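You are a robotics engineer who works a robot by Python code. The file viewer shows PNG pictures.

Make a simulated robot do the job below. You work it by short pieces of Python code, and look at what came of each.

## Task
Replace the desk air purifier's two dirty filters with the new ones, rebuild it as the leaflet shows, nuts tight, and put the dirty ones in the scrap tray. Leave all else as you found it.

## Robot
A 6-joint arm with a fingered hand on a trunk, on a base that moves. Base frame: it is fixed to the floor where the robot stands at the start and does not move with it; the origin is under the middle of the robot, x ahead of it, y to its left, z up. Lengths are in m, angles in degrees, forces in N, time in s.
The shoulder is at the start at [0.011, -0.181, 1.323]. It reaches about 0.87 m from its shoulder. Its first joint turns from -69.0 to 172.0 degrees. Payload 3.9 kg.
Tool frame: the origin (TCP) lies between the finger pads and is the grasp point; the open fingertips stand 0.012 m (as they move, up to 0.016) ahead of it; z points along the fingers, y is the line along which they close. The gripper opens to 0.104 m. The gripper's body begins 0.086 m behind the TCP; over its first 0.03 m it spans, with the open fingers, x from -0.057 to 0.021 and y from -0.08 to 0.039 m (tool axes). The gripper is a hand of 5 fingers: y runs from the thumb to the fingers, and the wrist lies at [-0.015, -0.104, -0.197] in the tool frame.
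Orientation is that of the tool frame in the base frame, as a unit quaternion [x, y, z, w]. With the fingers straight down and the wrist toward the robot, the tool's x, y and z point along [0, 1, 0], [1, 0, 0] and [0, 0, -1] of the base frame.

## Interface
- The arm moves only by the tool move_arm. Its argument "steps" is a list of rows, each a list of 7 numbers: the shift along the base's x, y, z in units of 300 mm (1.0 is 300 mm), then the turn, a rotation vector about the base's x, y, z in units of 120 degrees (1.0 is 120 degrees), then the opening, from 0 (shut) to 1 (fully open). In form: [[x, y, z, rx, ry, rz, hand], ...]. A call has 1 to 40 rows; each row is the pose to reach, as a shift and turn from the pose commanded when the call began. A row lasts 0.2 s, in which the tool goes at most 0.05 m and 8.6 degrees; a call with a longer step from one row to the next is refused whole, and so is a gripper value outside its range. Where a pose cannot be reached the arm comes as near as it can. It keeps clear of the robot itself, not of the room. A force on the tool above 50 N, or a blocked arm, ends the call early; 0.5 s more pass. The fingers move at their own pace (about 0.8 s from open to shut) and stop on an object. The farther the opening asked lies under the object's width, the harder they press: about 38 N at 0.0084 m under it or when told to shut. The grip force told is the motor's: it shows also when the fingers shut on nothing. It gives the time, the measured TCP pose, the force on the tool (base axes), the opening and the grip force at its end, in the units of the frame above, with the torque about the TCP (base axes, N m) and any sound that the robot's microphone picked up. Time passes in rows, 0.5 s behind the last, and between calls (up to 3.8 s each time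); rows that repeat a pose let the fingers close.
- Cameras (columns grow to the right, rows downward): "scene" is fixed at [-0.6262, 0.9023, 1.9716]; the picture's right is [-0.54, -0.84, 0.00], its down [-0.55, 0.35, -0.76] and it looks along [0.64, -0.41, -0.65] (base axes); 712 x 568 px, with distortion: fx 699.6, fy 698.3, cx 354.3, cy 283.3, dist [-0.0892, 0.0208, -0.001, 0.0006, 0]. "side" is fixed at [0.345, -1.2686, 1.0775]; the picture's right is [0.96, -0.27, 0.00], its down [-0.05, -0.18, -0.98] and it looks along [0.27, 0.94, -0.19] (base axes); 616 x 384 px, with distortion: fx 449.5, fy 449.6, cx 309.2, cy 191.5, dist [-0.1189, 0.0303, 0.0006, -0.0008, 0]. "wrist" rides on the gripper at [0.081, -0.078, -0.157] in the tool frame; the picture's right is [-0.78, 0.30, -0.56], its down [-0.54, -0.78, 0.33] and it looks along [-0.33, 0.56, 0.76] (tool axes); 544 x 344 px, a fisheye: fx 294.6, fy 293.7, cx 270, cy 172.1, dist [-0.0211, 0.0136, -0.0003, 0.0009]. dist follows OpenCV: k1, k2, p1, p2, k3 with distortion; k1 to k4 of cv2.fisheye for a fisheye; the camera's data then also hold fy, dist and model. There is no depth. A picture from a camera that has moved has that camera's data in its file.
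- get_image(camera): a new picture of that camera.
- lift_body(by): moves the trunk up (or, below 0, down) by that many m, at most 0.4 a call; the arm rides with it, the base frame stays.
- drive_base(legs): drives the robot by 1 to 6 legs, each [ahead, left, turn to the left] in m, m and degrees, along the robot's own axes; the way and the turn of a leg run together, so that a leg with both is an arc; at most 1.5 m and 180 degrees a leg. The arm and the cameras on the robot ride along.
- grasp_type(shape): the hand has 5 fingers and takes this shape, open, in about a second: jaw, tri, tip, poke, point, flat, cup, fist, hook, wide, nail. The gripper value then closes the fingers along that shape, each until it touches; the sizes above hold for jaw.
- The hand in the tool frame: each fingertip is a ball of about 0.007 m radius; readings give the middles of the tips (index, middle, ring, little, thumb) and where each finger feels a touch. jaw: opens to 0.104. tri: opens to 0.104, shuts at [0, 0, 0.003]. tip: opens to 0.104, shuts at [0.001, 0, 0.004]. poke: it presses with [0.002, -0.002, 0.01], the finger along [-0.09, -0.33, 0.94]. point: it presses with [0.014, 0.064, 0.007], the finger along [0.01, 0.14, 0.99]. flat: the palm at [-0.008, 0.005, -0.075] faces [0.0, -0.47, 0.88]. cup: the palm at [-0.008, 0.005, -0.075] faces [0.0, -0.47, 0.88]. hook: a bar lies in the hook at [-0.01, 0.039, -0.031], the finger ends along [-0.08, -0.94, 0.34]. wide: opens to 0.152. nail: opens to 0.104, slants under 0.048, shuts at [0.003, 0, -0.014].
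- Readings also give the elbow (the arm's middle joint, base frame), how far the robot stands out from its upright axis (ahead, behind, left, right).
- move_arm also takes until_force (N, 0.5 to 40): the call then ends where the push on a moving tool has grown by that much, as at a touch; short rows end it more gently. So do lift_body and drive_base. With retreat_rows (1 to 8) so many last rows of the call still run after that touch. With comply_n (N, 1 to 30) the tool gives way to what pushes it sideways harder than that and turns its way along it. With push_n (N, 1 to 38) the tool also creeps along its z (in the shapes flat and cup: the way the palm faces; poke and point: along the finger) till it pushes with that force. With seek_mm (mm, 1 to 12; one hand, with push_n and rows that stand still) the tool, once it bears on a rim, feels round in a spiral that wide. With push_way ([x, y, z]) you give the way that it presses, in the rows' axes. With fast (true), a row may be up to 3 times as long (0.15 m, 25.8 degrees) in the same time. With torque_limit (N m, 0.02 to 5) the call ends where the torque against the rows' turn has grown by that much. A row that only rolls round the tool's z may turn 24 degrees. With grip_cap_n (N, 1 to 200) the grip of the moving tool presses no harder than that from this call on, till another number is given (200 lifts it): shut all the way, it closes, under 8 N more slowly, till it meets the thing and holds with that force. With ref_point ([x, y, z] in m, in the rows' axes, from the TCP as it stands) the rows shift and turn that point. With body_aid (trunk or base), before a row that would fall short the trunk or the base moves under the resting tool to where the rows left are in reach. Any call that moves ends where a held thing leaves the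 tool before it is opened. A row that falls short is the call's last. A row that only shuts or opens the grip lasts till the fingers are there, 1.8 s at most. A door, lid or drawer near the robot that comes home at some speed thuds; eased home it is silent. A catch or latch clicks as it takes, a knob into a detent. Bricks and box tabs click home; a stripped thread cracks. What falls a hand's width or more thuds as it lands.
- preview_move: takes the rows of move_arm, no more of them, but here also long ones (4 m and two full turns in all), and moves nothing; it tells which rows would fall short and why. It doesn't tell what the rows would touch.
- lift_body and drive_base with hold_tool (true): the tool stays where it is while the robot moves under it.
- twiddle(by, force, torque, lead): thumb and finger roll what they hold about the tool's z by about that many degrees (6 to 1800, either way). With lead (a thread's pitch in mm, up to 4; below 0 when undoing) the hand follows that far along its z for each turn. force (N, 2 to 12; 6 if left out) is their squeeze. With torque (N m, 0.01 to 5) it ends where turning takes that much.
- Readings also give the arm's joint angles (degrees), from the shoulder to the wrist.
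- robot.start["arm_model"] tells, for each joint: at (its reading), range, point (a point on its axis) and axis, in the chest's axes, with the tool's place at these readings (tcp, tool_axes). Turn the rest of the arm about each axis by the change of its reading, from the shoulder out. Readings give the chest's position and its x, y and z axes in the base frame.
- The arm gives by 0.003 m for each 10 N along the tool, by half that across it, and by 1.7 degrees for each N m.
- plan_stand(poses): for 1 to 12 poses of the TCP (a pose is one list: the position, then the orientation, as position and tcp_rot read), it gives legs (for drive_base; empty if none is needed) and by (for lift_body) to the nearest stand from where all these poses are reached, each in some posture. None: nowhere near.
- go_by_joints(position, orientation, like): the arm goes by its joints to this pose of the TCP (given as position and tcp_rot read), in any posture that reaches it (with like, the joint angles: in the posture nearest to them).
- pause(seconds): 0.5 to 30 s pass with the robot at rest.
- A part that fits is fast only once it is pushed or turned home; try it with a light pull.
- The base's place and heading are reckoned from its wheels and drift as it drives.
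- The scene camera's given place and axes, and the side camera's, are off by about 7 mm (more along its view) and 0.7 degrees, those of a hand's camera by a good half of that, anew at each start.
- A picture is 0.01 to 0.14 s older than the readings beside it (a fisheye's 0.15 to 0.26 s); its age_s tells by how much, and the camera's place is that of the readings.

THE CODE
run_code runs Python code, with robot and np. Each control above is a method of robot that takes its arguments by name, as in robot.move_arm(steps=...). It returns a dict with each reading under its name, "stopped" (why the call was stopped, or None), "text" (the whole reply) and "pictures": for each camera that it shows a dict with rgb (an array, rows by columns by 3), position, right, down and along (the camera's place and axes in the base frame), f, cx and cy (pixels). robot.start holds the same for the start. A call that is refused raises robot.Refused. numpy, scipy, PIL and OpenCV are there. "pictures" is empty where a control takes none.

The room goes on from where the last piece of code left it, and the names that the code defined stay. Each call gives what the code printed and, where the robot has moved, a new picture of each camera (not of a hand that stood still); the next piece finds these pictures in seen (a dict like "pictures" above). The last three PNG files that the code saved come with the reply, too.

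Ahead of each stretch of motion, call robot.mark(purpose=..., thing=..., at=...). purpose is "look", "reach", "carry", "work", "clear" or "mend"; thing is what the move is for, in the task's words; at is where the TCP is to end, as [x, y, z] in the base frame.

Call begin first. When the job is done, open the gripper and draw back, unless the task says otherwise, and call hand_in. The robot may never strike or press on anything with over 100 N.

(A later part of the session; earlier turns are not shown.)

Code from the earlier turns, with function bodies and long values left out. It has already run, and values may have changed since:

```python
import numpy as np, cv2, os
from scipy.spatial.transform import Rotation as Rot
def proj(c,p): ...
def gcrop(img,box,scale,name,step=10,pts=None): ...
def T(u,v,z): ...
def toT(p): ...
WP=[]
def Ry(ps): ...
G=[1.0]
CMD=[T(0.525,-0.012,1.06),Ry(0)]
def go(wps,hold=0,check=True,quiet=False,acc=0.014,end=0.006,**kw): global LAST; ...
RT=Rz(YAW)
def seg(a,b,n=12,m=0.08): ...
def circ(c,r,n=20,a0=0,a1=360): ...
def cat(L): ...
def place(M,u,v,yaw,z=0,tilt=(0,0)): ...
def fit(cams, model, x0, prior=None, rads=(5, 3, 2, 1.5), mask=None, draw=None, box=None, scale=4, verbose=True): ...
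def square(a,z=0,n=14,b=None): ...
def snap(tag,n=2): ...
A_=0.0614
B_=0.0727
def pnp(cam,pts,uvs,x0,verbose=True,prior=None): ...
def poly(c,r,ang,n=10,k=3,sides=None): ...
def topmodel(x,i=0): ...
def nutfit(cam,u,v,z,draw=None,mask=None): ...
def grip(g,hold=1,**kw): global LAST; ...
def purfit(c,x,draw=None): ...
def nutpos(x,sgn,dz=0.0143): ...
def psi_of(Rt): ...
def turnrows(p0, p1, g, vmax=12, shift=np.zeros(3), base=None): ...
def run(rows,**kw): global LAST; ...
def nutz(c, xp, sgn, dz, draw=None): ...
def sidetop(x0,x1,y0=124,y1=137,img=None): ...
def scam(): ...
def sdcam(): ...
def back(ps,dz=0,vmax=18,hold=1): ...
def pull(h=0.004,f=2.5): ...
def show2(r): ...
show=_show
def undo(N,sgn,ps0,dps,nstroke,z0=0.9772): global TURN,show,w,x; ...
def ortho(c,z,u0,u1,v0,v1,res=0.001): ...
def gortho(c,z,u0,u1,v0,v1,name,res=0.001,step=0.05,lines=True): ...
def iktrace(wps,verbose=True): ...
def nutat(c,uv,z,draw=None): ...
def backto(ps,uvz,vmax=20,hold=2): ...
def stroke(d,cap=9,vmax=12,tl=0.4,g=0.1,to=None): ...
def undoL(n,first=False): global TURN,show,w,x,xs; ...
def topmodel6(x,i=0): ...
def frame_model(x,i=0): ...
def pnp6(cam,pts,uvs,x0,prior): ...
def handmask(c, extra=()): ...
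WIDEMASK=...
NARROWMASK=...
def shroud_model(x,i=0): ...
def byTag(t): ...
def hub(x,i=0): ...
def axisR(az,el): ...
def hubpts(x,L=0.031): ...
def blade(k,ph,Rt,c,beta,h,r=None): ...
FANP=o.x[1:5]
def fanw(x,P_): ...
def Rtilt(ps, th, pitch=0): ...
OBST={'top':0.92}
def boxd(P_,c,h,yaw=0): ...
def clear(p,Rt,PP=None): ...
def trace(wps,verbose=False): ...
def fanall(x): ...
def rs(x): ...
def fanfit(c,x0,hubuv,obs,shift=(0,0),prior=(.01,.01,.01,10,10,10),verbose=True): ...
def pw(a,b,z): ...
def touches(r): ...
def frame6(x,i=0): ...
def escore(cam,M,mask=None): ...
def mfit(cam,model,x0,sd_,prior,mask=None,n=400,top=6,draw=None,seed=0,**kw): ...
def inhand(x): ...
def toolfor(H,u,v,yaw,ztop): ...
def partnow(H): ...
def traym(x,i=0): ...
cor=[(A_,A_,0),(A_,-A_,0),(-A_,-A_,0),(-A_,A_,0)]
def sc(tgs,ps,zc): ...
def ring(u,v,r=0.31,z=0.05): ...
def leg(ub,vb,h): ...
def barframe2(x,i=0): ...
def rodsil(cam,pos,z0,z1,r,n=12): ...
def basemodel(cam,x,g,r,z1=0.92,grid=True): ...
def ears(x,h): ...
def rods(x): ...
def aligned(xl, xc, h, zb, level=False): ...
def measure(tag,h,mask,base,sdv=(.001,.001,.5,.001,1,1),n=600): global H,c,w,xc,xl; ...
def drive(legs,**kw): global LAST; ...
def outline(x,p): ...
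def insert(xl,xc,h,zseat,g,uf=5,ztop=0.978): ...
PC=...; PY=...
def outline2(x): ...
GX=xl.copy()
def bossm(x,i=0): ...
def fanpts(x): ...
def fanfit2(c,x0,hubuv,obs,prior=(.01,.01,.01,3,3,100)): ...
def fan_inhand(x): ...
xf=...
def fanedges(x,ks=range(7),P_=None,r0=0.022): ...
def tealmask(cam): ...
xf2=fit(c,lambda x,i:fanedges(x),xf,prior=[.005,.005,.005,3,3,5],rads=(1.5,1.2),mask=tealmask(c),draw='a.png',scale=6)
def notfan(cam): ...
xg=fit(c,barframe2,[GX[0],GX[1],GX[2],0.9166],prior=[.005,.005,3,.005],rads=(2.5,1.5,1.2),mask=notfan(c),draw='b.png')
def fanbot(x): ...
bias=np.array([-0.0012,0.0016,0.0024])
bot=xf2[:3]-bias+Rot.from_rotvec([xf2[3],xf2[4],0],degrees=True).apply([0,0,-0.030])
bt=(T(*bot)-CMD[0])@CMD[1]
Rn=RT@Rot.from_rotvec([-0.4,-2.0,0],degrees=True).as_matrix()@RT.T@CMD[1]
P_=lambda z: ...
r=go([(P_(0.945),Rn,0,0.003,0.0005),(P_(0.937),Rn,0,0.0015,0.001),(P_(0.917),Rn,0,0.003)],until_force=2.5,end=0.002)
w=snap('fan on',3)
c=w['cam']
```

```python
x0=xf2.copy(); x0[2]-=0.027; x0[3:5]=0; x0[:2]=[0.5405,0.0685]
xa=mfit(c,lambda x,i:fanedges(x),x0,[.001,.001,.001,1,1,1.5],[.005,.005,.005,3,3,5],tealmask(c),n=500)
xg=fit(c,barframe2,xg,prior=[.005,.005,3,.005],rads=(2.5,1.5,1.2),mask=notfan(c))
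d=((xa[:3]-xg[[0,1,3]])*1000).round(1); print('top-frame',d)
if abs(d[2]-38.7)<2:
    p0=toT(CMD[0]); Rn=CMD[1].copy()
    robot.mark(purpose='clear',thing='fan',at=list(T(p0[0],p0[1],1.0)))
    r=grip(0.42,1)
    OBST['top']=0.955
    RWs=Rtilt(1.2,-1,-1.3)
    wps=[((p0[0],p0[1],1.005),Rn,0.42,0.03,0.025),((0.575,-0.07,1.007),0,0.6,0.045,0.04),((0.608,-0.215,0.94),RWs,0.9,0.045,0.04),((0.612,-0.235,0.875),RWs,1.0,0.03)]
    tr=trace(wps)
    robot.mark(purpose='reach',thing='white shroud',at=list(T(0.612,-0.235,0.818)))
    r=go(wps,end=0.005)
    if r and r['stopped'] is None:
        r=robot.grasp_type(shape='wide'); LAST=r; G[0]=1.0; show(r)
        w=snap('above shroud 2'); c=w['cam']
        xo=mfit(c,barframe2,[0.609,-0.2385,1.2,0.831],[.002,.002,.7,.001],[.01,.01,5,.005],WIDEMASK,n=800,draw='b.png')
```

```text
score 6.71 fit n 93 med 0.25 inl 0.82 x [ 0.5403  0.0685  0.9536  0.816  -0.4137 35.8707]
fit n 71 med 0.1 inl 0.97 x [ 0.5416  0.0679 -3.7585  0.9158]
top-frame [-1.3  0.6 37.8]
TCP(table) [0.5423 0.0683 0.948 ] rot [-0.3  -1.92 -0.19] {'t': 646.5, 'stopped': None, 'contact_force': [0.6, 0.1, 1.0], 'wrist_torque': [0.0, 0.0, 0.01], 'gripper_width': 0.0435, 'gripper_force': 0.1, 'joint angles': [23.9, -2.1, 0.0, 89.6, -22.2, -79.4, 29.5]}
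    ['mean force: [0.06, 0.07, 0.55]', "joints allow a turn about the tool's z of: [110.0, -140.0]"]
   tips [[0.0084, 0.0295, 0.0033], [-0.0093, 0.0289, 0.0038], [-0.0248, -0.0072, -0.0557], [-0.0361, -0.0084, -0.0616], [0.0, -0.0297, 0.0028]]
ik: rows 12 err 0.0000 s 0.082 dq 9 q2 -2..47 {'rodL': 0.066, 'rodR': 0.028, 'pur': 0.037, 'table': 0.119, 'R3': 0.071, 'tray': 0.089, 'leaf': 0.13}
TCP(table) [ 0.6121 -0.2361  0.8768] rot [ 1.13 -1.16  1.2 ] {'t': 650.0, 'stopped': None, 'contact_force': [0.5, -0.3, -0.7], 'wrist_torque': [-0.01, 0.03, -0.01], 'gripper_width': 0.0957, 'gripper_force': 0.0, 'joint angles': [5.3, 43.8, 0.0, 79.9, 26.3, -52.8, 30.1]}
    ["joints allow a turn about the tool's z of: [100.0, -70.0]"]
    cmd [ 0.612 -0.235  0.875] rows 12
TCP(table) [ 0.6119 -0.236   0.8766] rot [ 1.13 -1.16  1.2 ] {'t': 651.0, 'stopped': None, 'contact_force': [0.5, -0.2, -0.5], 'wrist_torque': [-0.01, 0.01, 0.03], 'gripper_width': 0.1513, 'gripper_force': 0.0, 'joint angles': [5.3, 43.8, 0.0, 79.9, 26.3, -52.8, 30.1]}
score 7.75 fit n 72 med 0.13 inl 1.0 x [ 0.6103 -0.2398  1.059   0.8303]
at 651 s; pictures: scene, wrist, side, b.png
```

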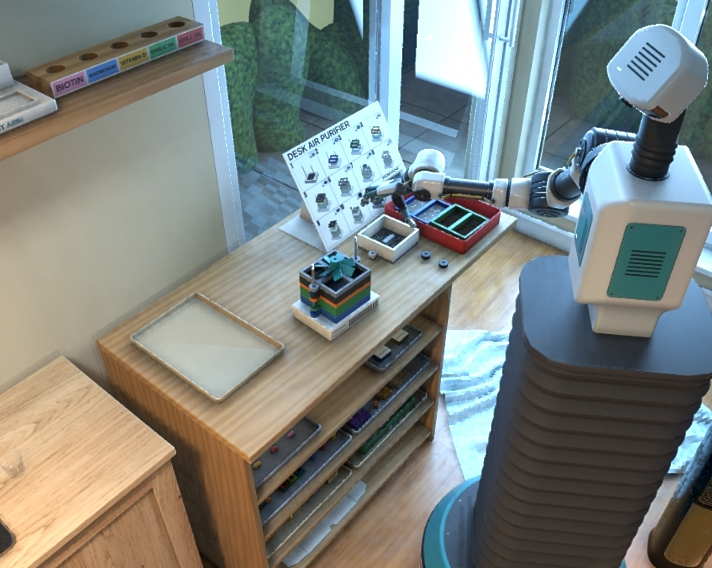

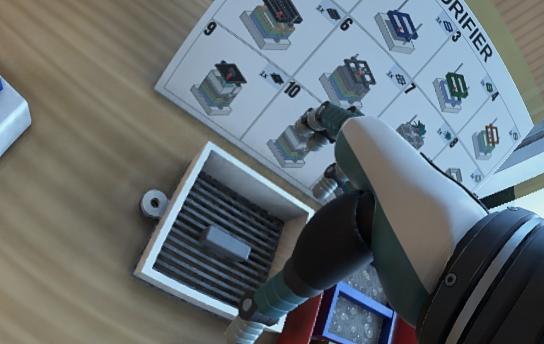

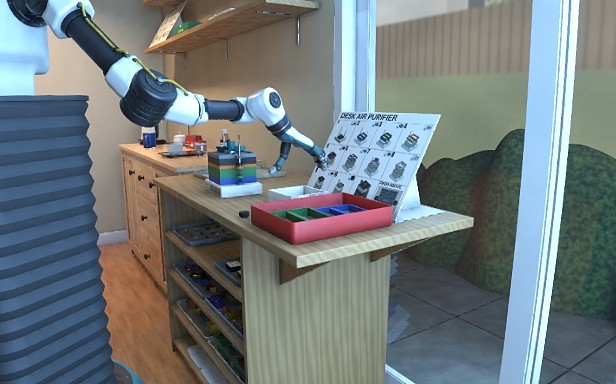

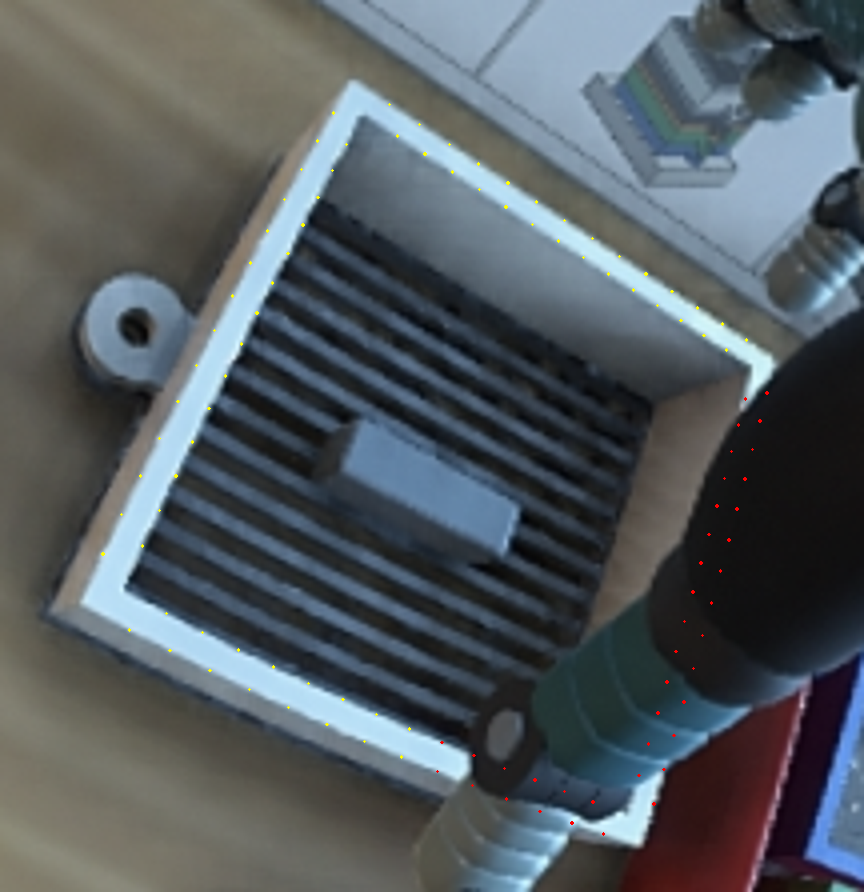

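```python
RWs=Rtilt(xo[2]+0.3,-1,-1.3)
tg=(xo[0]+0.003,xo[1]+0.004,xo[3]-0.0135)
r=go([((tg[0],tg[1],0.845),RWs,0.99,0.025,0.01),(tg,RWs,0.97,0.012)],end=0.004)
if r and r['stopped'] is None:
    r=grip(0.6,2,grip_cap_n=12); print(touches(r))
    w=snap('shroud gripped 2')
    xl=mfit(w['cam'],frame6,[*xo,0,0],[.001,.001,.5,.0015,.5,.5],[.01,.01,5,.01,5,5],WIDEMASK,n=500,draw='b.png')
    H=inhand(xl); print('rel',xl[[0,1,3]]-toT(CMD[0]))
```

```text
TCP(table) [ 0.6146 -0.2367  0.8171] rot [ 1.13 -1.16  1.2 ] {'t': 652.6, 'stopped': None, 'contact_force': [-0.5, 0.0, -0.1], 'wrist_torque': [-0.01, 0.05, 0.0], 'gripper_width': 0.1467, 'gripper_force': 0.0, 'joint angles': [9.2, 37.5, 0.0, 67.8, 23.5, -44.8, 24.2]}
    ["joints allow a turn about the tool's z of: [80.0, -50.0]"]
    cmd [ 0.6133 -0.2358  0.8168] rows 5
TCP(table) [ 0.6142 -0.2366  0.8176] rot [ 1.32 -1.02  1.2 ] {'t': 654.1, 'stopped': None, 'contact_force': [0.1, -0.4, 2.3], 'wrist_torque': [-0.05, 0.16, 0.05], 'gripper_width': 0.1214, 'gripper_force': 11.8, 'joint angles': [9.4, 37.6, 0.0, 67.7, 23.8, -45.2, 23.9]}
    ['mean force: [-0.09, -0.2, 1.39]', 'touch: [[0.0079, 0.0595, -0.0084], [-0.0109, 0.0586, -0.0003], [-0.0272, 0.0589, -0.0046], -, [0.0008, -0.0654, -0.0113]]', "joints allow a turn about the tool's z of: [80.0, -50.0]"]
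   tips [[0.0057, 0.0655, -0.0006], [-0.011, 0.0641, 0.0001], [-0.0265, 0.0641, -0.0023], [-0.043, 0.0583, -0.0204], [0.0006, -0.0713, -0.0047]]
[('I', [0.6724, -0.2267, 0.8266], 'ball z 0.8189'), ('M', [0.6722, -0.2454, 0.8182], 'ball z 0.8179'), ('R', [0.6727, -0.2617, 0.8222], 'ball z 0.8200'), ('T', [0.5477, -0.2367, 0.8266], 'ball z 0.8198')]
score 7.72 fit n 62 med 0.11 inl 0.98 x [ 0.6092 -0.2393  0.4117  0.8301  0.0756  0.1977]
rel [-0.0041 -0.0035  0.0133]
at 654 s; pictures: scene, wrist, side, b.png
```

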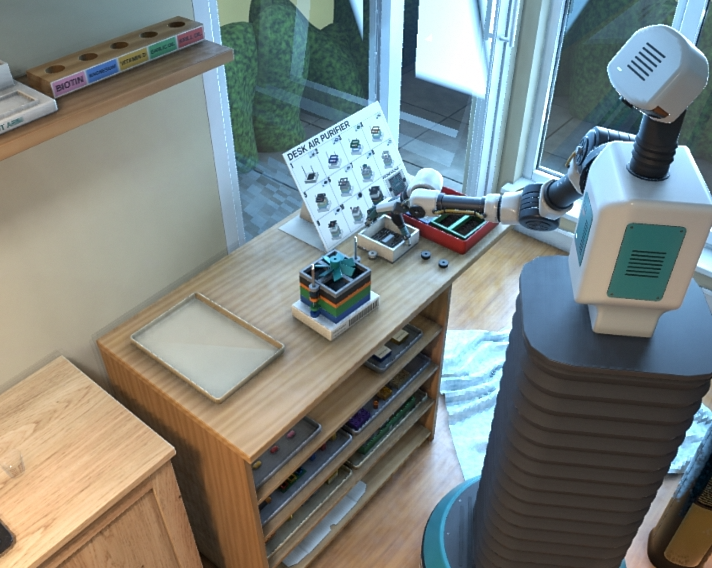

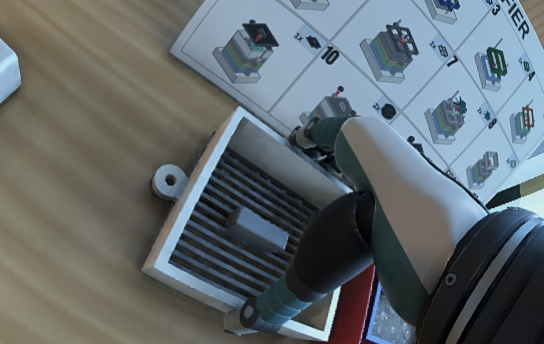

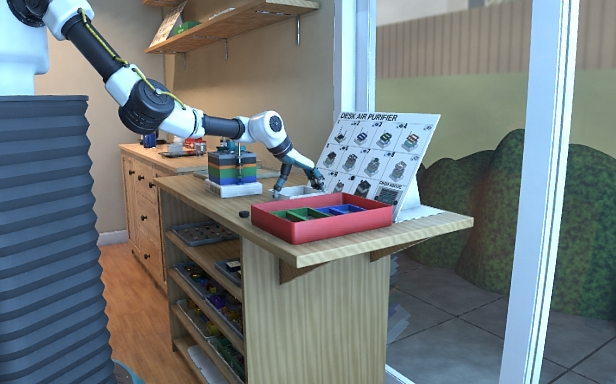

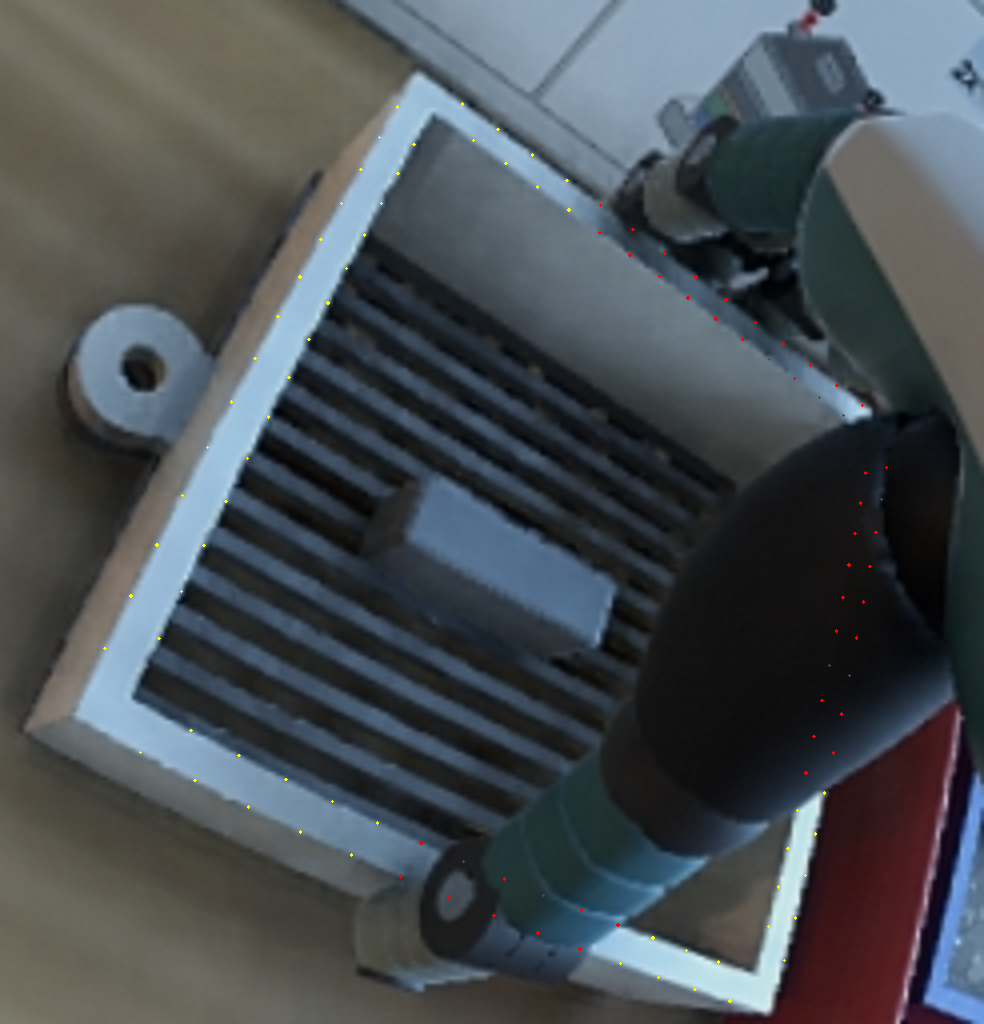

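```python
robot.mark(purpose='carry',thing='white shroud',at=list(T(PC[0]+0.004,PC[1]+0.004,0.944)))
xc=np.array([0.5425,0.0675,-3.7])
pt,Rt_=aligned(xl,xc,0.040,0.989,level=False); pt=(pt[0]+0.0005,pt[1],pt[2])
wps=[((tg[0],tg[1],0.845),RWs,0.6,0.012,0.005),((0.608,-0.205,0.975),RWs,0.6,0.04,0.04),((0.588,-0.115,1.028),Rtilt(-1,-1,-1.3),0.6,0.04,0.03),((pt[0]+0.002,pt[1]-0.008,1.027),Rt_,0.6,0.035,0.006),(pt,Rt_,0.6,0.006)]
tr=trace(wps); print(pt)
r=go(wps,hold=2,end=0.003)
print(touches(r))
measure('shroud hover',0.040,WIDEMASK,lambda x,i:outline2(x),sdv=(.002,.0015,1,.0015,1.5,1),n=1500)
```

```text
ik: rows 17 err 0.0000 s 0.074 dq 8 q2 -2..49 {'rodL': 0.103, 'rodR': 0.073, 'pur': 0.088, 'table': 0.071, 'R3': 0.023, 'tray': 0.053, 'leaf': 0.105}
(np.float64(0.5475191431521549), np.float64(0.0706013885617841), np.float64(1.015655077058941))
TCP(table) [0.5468 0.0693 1.0157] rot [ 1.18 -1.41 -2.81] {'t': 659.0, 'stopped': None, 'contact_force': [0.9, -0.3, -0.3], 'wrist_torque': [-0.01, -0.03, 0.03], 'gripper_width': 0.1224, 'gripper_force': 12.2, 'joint angles': [30.0, -2.1, 0.0, 93.7, -21.9, -89.6, 28.8]}
    ['mean force: [0.11, 0.05, -1.26]', 'touch: [[0.0068, 0.0581, -0.0078], [-0.0106, 0.059, -0.0004], [-0.0274, 0.0583, -0.0037], -, [0.001, -0.0655, -0.0108]]', "joints allow a turn about the tool's z of: [80.0, -130.0]"]
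    cmd [0.5475 0.0706 1.0157] rows 19
[('I', [0.6057, 0.0745, 1.0249], 'ball z 1.0167'), ('M', [0.6059, 0.0572, 1.0172], 'ball z 1.0172'), ('R', [0.6043, 0.0404, 1.0202], 'ball z 1.0180'), ('T', [0.4819, 0.0746, 1.025], 'ball z 1.0201')]
score 7.33 fit n 63 med 0.11 inl 0.95 x [ 0.5424  0.067  -3.2124  1.0282 -0.154   0.2324]
fit n 50 med 0.08 inl 0.98 x [ 0.5413  0.0672 -3.7251]
ear-rod mm [[0.3, -0.2], [1.6, -0.3]] [0.988  0.9884]
at 659 s; pictures: scene, wrist, side, b.png, a.png
```

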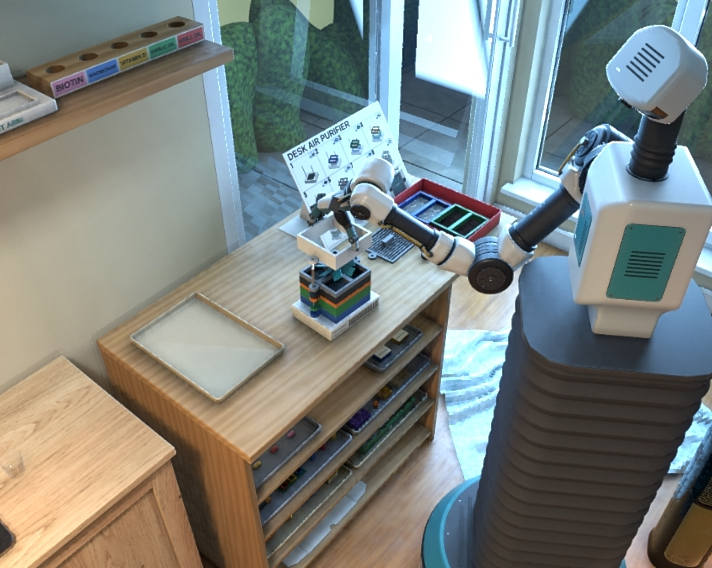

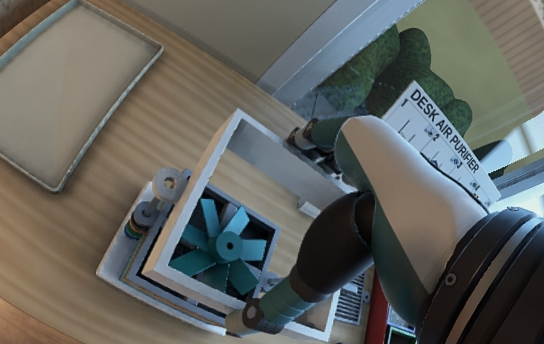

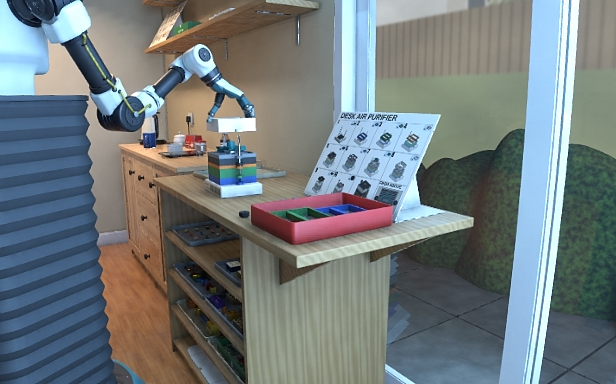

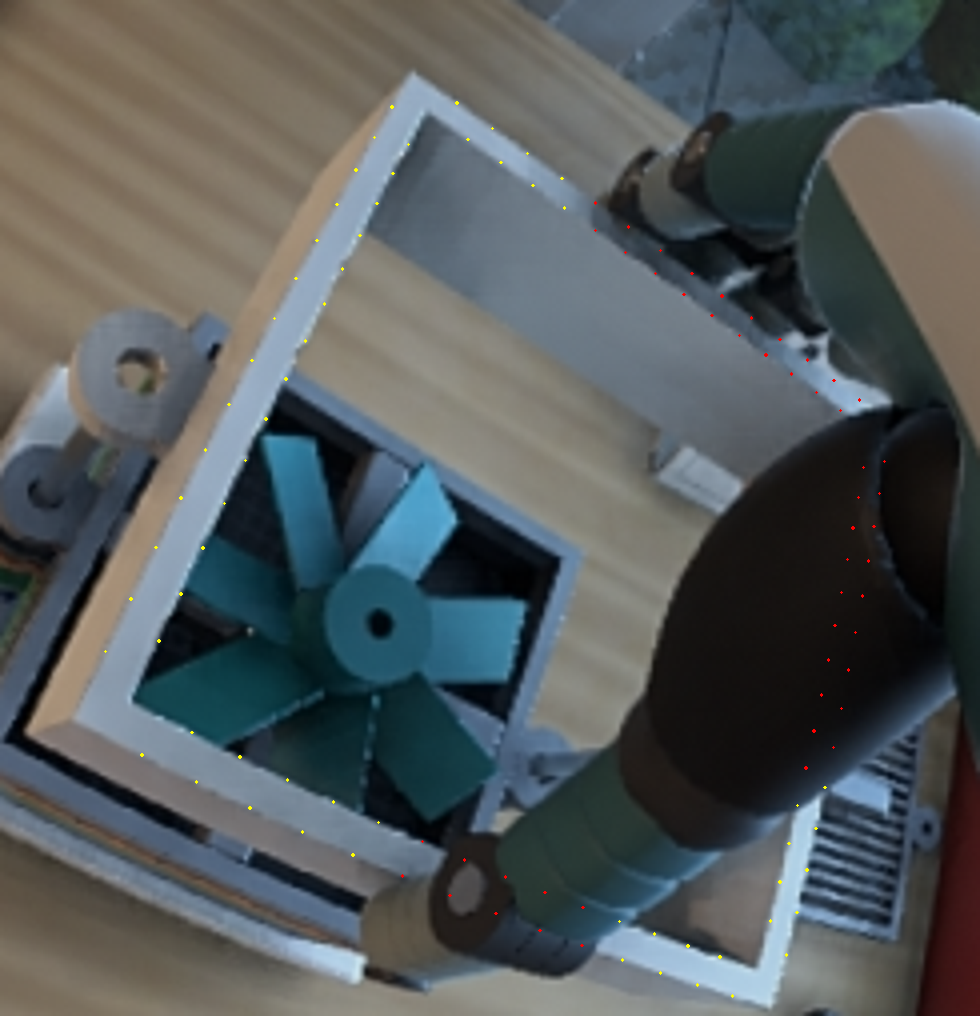

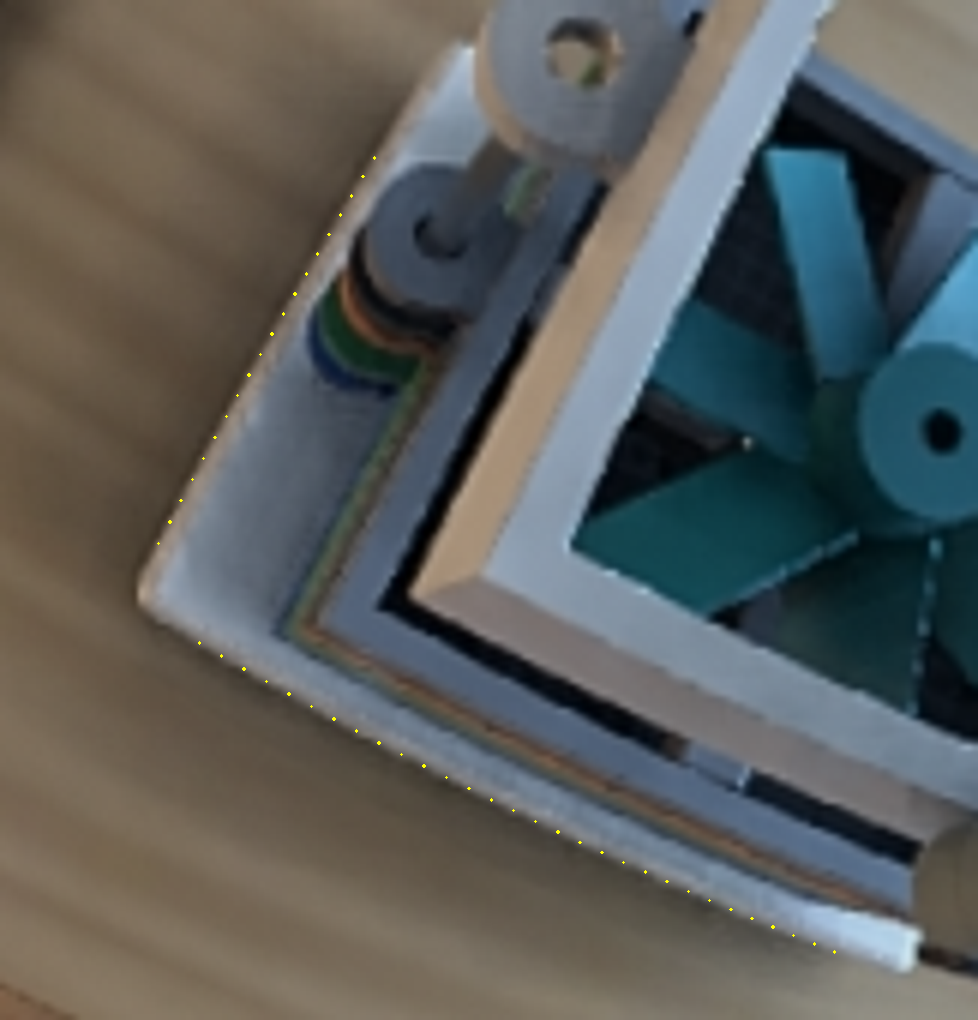

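```python
xc=np.array([0.5416,0.0673,-3.72])
r=insert(xl,xc,0.040,0.9166,0.6,uf=5)
w=snap('shroud in'); xl=mfit(w['cam'],frame6,partnow(H),[.001,.001,.7,.001,1.5,1.5],[.01,.01,5,.01,5,5],WIDEMASK,n=700,draw='b.png')
```

```text
TCP(table) [0.5474 0.071  0.9447] rot [ 1.2  -1.25 -3.22] {'t': 663.9, 'stopped': "stopped in row 16: the force on the tool changed by as much as was asked; the commanded pose now lies on the row's line, as far along as the tool got", 'contact_force': [0.2, -0.6, 0.6], 'wrist_torque': [0.01, 0.08, 0.01], 'gripper_width': 0.1216, 'gripper_force': 12.0, 'joint angles': [25.0, -1.9, 0.0, 87.1, -22.2, -79.2, 33.5]}
    ['touch: [[0.0074, 0.0573, -0.0093], [-0.0105, 0.058, 0.0001], [-0.0279, 0.0584, -0.0043], -, [0.0, -0.0662, -0.0111]]', "joints allow a turn about the tool's z of: [100.0, -140.0]", "stopped in row 16: the force on the tool changed by as much as was asked; the commanded pose now lies on the row's line, as far along as the tool got"]
    cmd [0.5469 0.0709 0.9441] rows 16
[('I', [0.6043, 0.0748, 0.9548], 'ball z 0.9451'), ('M', [0.6042, 0.0571, 0.9451], 'ball z 0.9450'), ('R', [0.6035, 0.0396, 0.9492], 'ball z 0.9461'), ('T', [0.4806, 0.0745, 0.9537], 'ball z 0.9476')] part [ 0.5417  0.0674 -3.72    0.9567 -0.154   0.2324]
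score 7.53 fit n 62 med 0.1 inl 0.98 x [ 0.5416  0.0675 -4.0331  0.9564  0.2188  0.3175]
at 664 s; pictures: scene, wrist, side, b.png
```

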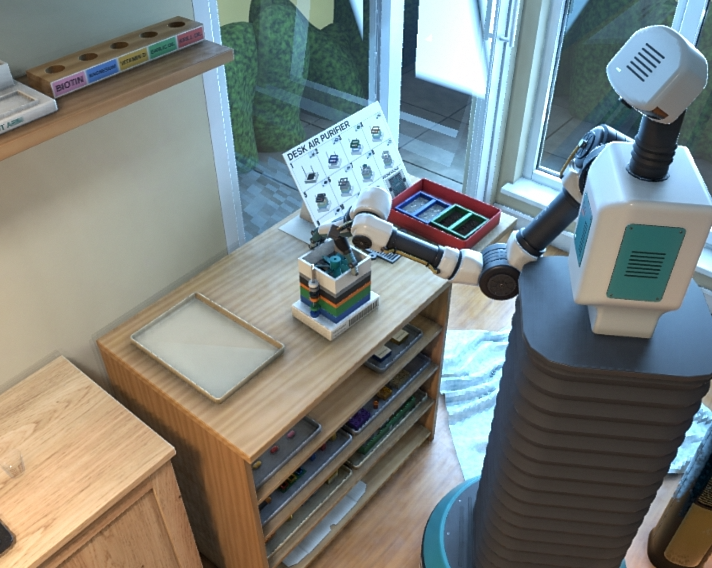

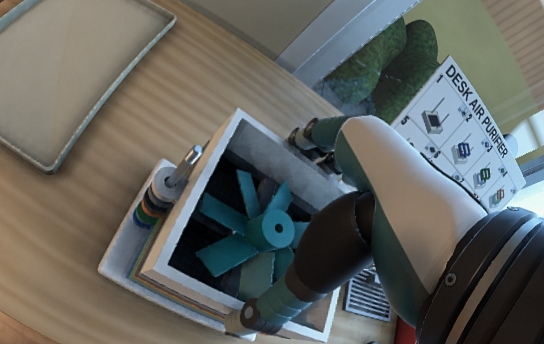

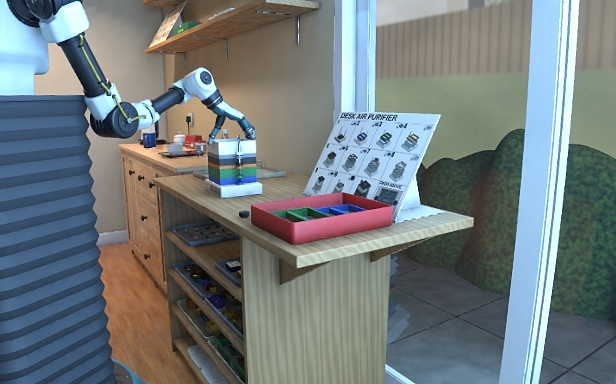

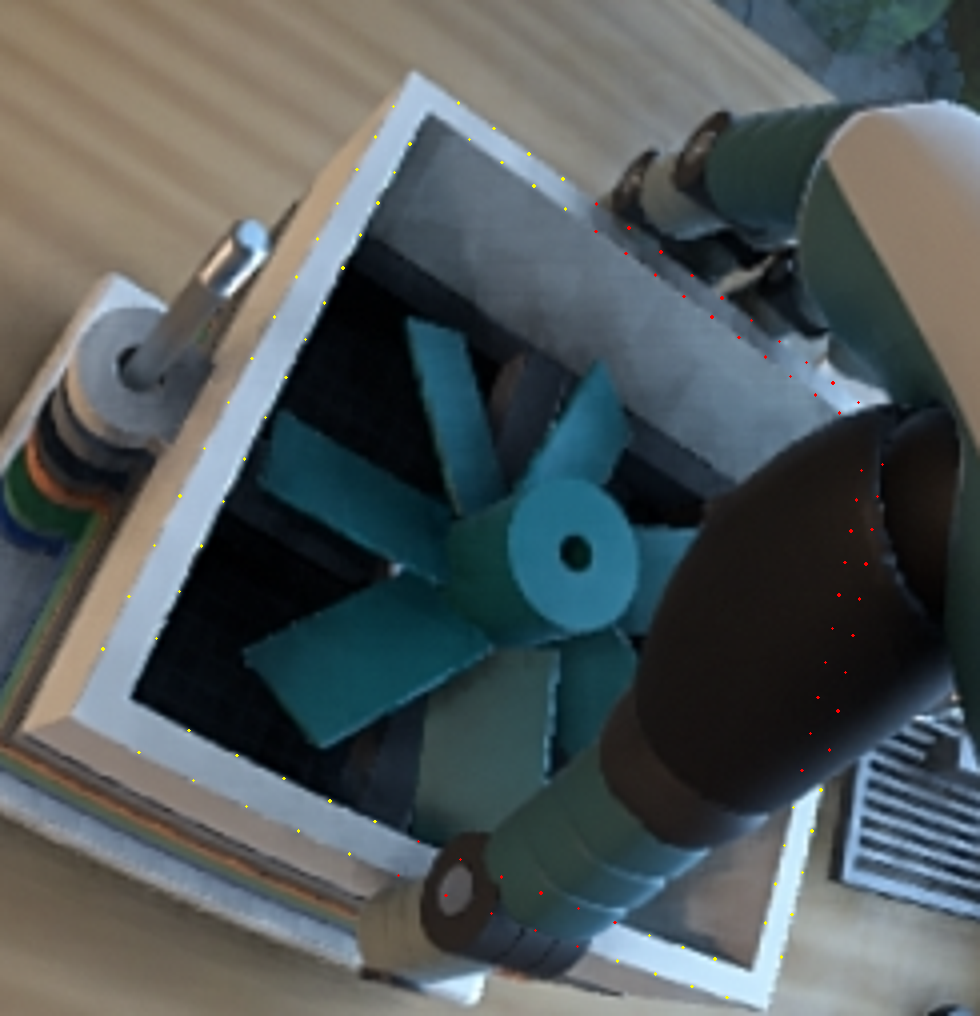

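```python
p0=toT(CMD[0]); Rn=CMD[1].copy()
robot.mark(purpose='clear',thing='white shroud',at=list(T(p0[0],p0[1],1.0)))
r=grip(0.99,1)
OBST['top']=0.957
wps=[((p0[0],p0[1],1.003),Rn,0.99,0.03,0.025),((0.572,-0.07,1.005),0,0.9,0.045,0.04),((0.607,-0.215,0.93),1,0.6,0.045,0.04),((0.611,-0.238,0.845),1,0.5,0.03)]
tr=trace(wps)
robot.mark(purpose='reach',thing='grille',at=list(T(0.611,-0.238,0.8036)))
r=go(wps,end=0.005)
if r and r['stopped'] is None:
    r=robot.grasp_type(shape='tri'); LAST=r; G[0]=1.0; show(r)
    w=snap('above grille 2'); c=w['cam']
    gcrop(w['rgb'],(110,110,340,344),4.5,'a.png',10,proj(c,topmodel([0.610,-0.239,1.1,0.7905])[0]))
```

```text
TCP(table) [0.5474 0.071  0.9444] rot [ 1.34 -1.44 -3.22] {'t': 665.0, 'stopped': None, 'contact_force': [-0.4, -0.2, 0.0], 'wrist_torque': [0.02, 0.0, 0.0], 'gripper_width': 0.1508, 'gripper_force': 0.1, 'joint angles': [24.8, -1.9, 0.0, 87.2, -22.4, -78.9, 33.5]}
    ['mean force: [-0.02, 0.04, 0.51]', "joints allow a turn about the tool's z of: [100.0, -140.0]"]
   tips [[0.0062, 0.0823, -0.0139], [-0.0113, 0.0818, -0.0132], [-0.0274, 0.0815, -0.0164], [-0.0449, 0.0762, -0.0372], [0.0004, -0.0836, -0.0145]]
ik: rows 13 err 0.0000 s 0.085 dq 9 q2 -1..45 {'rodL': 0.066, 'rodR': 0.026, 'pur': 0.029, 'table': 0.089, 'R3': 0.041, 'tray': 0.064, 'leaf': 0.115}
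TCP(table) [ 0.6102 -0.2379  0.8445] rot [ 0.3  -0.21  0.79] {'t': 668.8, 'stopped': None, 'contact_force': [0.4, 0.7, -0.8], 'wrist_torque': [-0.03, 0.04, 0.0], 'gripper_width': 0.0782, 'gripper_force': 0.0, 'joint angles': [7.5, 40.2, 0.0, 74.1, 23.9, -50.6, 27.1]}
    ["joints allow a turn about the tool's z of: [90.0, -60.0]"]
    cmd [ 0.611 -0.238  0.845] rows 13
TCP(table) [ 0.6102 -0.2378  0.8445] rot [ 0.27 -0.37  0.79] {'t': 669.7, 'stopped': None, 'contact_force': [0.5, -0.9, -0.1], 'wrist_torque': [0.01, 0.02, -0.01], 'gripper_width': 0.0962, 'gripper_force': 0.0, 'joint angles': [7.4, 40.2, 0.0, 74.1, 23.9, -50.6, 27.2]}
at 670 s; pictures: scene, wrist, side, a.png
```

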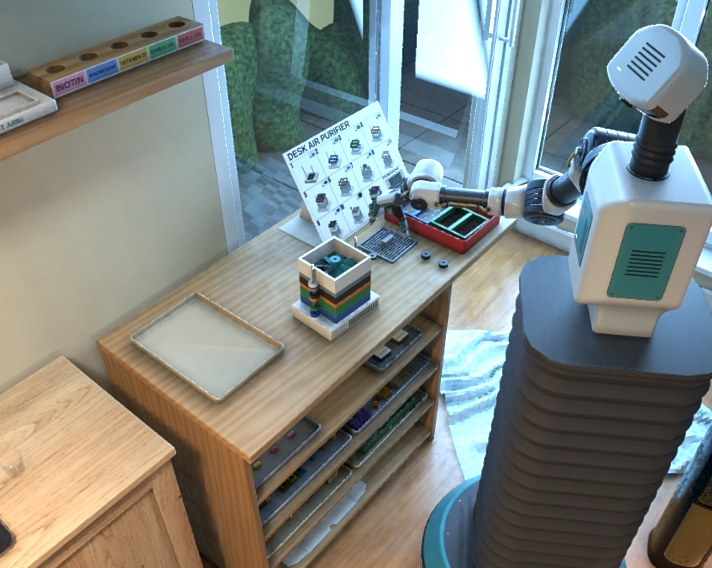

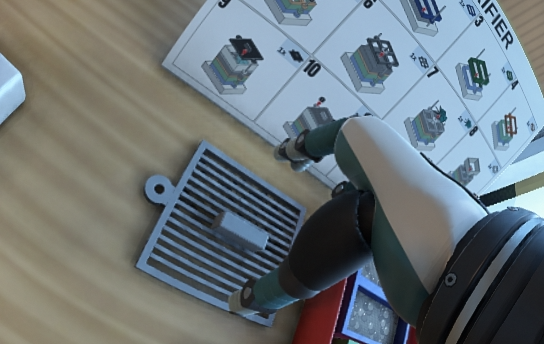

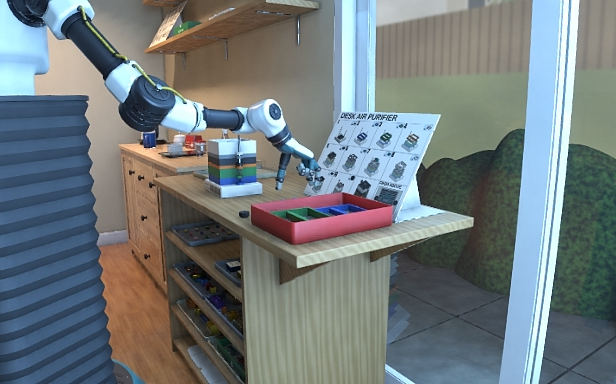

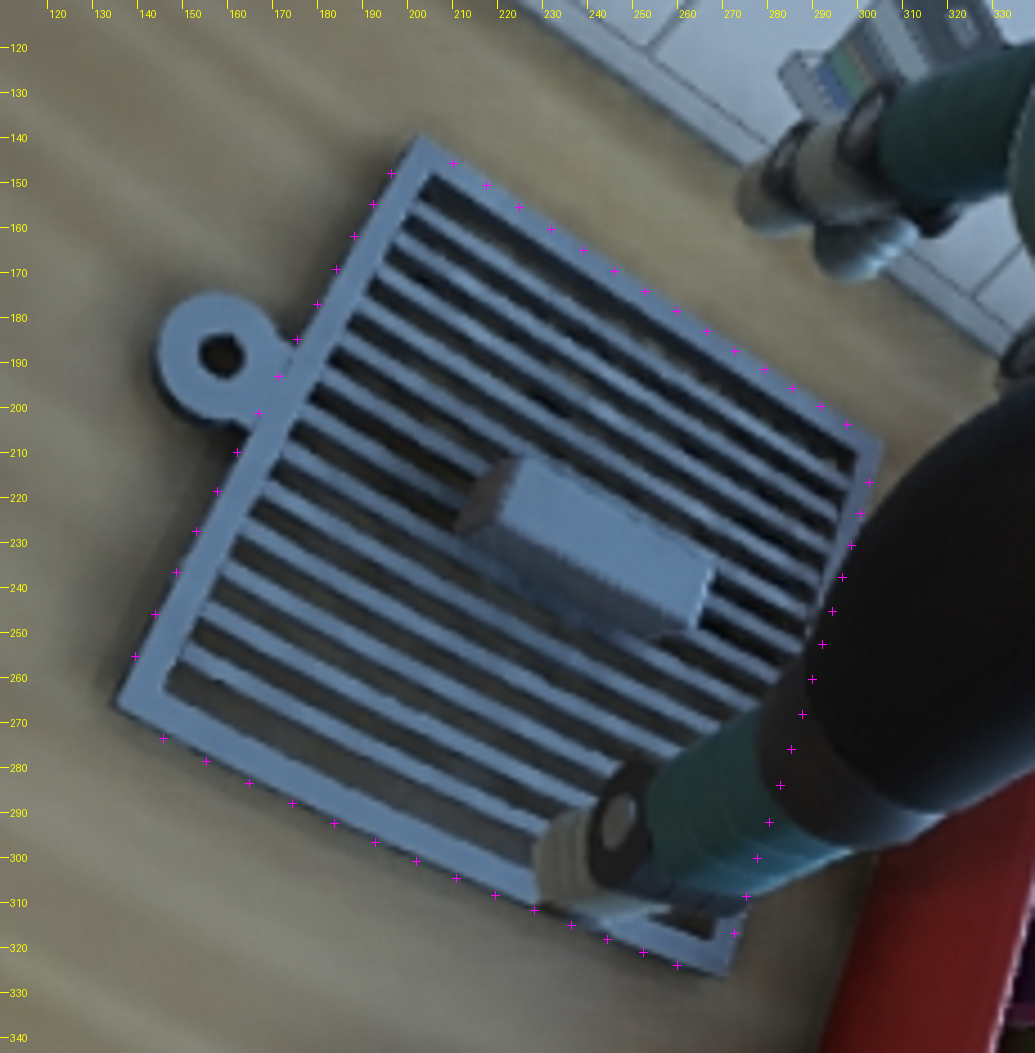

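```python
def grillem(x,i=0):
    M=cat([square(A_),seg((0.0557,0.055,0),(0.0557,-0.055,0),14),seg((-0.0557,0.055,0),(-0.0557,-0.055,0),14),circ((0,B_,0),0.0042,10),circ((0,B_,0),0.0122,10,0,180)])
    return place(M,x[0],x[1],x[2],x[3],x[4:6] if len(x)>4 else (0,0))
xo=pnp(c,cor,[(203,139),(306.3,208),(270.8,326.6),(135.3,265.3)],[0.61,-0.239,1,0.7905],prior=[.1,.1,20,.002])
xo=mfit(c,grillem,xo,[.0007,.0007,.4,.0007],[.01,.01,5,.005],WIDEMASK,n=400,draw='a.png')
tg=(xo[0]+0.0005,xo[1]+0.0005,0.8035); Rb=Ry(xo[2])
r=go([((tg[0],tg[1],0.822),Rb,0.36,0.008,0.004),(tg,Rb,0.3,0.008)],hold=0,end=0.004,until_force=3)
if r and r['stopped'] is None:
    r=grip(0.0,2,grip_cap_n=14); tt=touches(r); print(tt)
    w=snap('grille gripped 2')
    xl=mfit(w['cam'],grillem,[*xo,0,0],[.001,.001,.7,.001,.5,.5],[.01,.01,5,.01,5,5],NARROWMASK,n=800,draw='b.png')
    H=inhand(xl); print('rel',xl[[0,1,3]]-toT(CMD[0]))
```

```text
pnp [ 0.6113 -0.2397  0.8112  0.7912] res 0.36
score 6.98 fit n 79 med 0.12 inl 0.85 x [ 0.611  -0.2397  0.808   0.7907]
TCP(table) [ 0.6121 -0.2373  0.8023] rot [ 0.36 -0.3   0.95] {'t': 674.3, 'stopped': None, 'contact_force': [0.2, 0.1, 0.3], 'wrist_torque': [0.06, -0.02, 0.02], 'gripper_width': 0.0323, 'gripper_force': 0.1, 'joint angles': [10.7, 36.2, 0.0, 64.4, 22.5, -44.2, 22.7]}
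    ["joints allow a turn about the tool's z of: [80.0, -50.0]"]
    cmd [ 0.6115 -0.2392  0.8035] rows 6
TCP(table) [ 0.6119 -0.2375  0.8026] rot [ 0.3  -0.21  0.79] {'t': 676.1, 'stopped': None, 'contact_force': [0.3, -0.8, 0.0], 'wrist_torque': [0.02, 0.0, -0.01], 'gripper_width': 0.0091, 'gripper_force': 14.3, 'joint angles': [10.7, 36.2, 0.0, 64.5, 22.5, -44.3, 22.8]}
    ['mean force: [0.11, 0.11, 0.1]', 'touch: [[0.009, 0.0046, 0.0046], [-0.0084, 0.0039, 0.0033], -, -, [0.0002, -0.0101, 0.0032]]', "joints allow a turn about the tool's z of: [80.0, -50.0]"]
   tips [[0.009, 0.0077, 0.0042], [-0.0084, 0.0089, 0.0036], [-0.025, -0.0073, -0.0576], [-0.0367, -0.0077, -0.0637], [-0.0005, -0.0154, 0.0027]]
[('I', [0.616, -0.2301, 0.7989], 'ball z 0.7993'), ('M', [0.6155, -0.2475, 0.8002], 'ball z 0.7999'), ('T', [0.6014, -0.2391, 0.8003], 'ball z 0.8008')]
score 5.73 fit n 60 med 0.31 inl 0.72 x [ 0.6124 -0.2381  1.1237  0.7921  1.4534  1.8444]
rel [ 0.0008  0.0011 -0.0114]
at 676 s; pictures: scene, wrist, side, a.png, b.png
```

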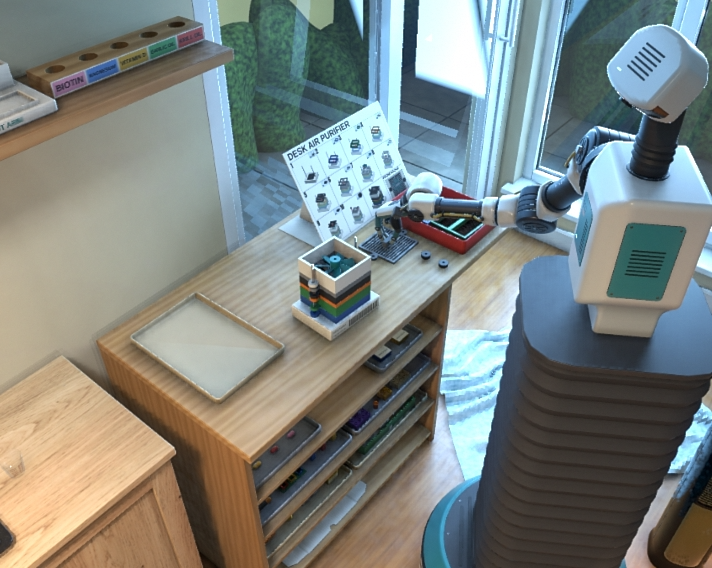

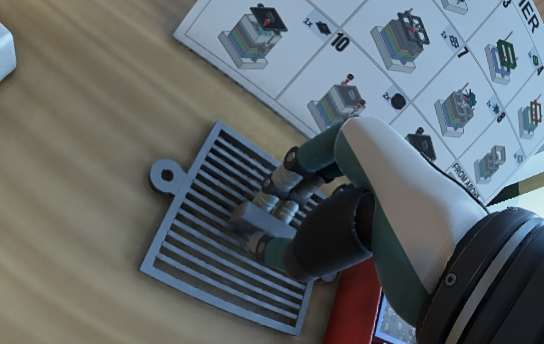

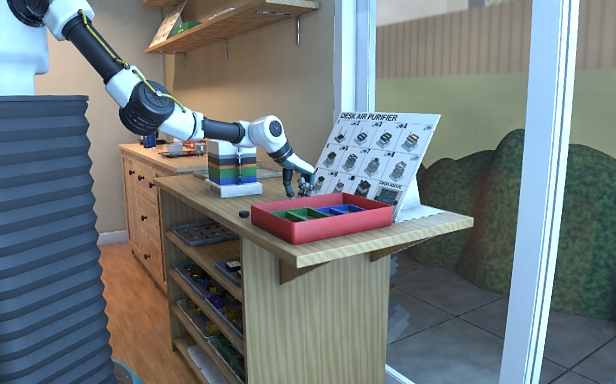

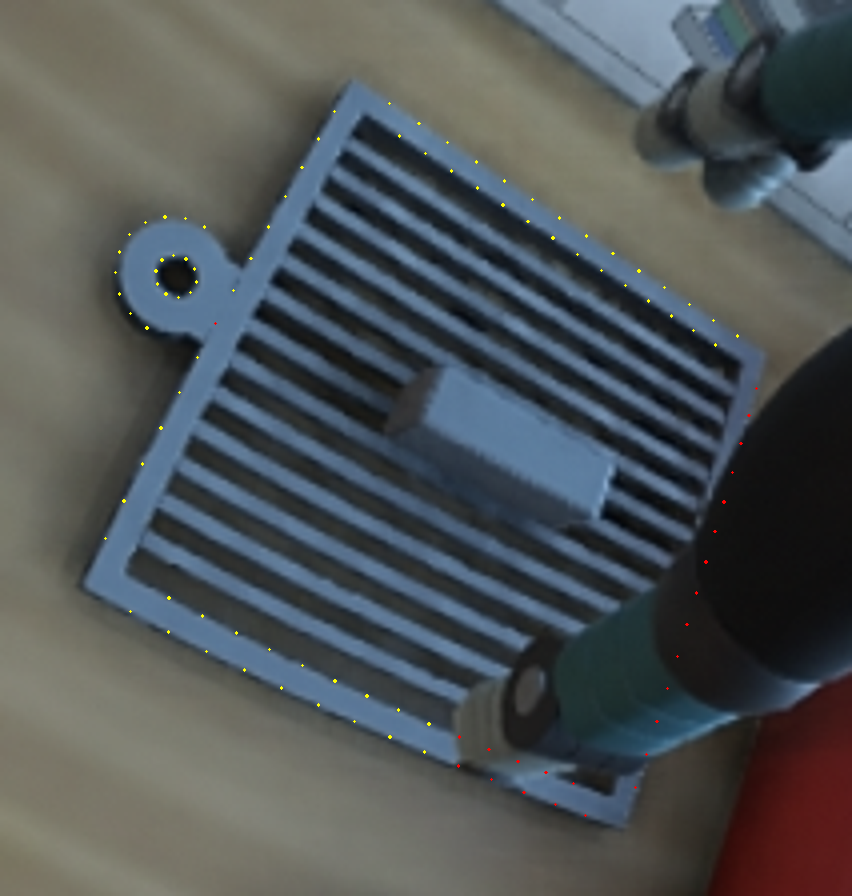

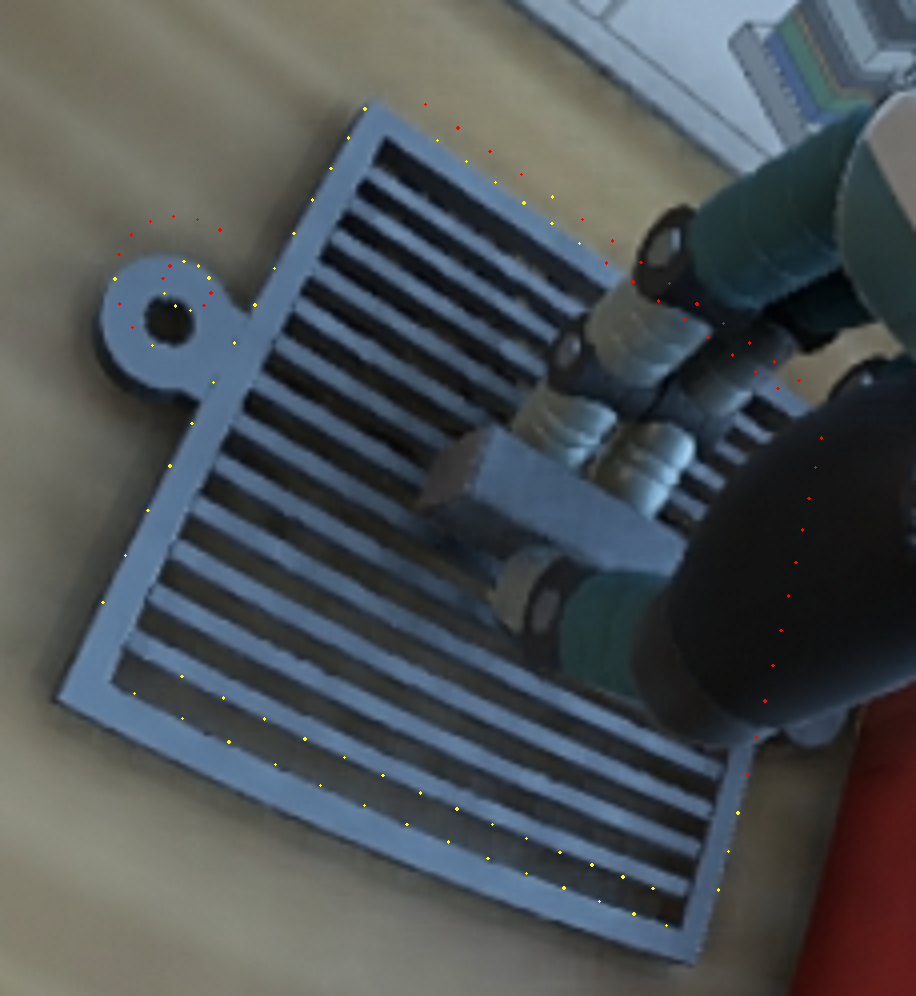

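```python
import inspect
w=snap('gr_hold',3)
gcrop(w['cam']['rgb'],(100,80,400,344),3.5,'a.png',step=20)
print(A_,B_,xc,PC,PY)
```

```text
0.0614 0.0727 [ 0.5416  0.0673 -3.72  ] [0.5428 0.0673] -3.72
at 676 s; pictures: a.png
```

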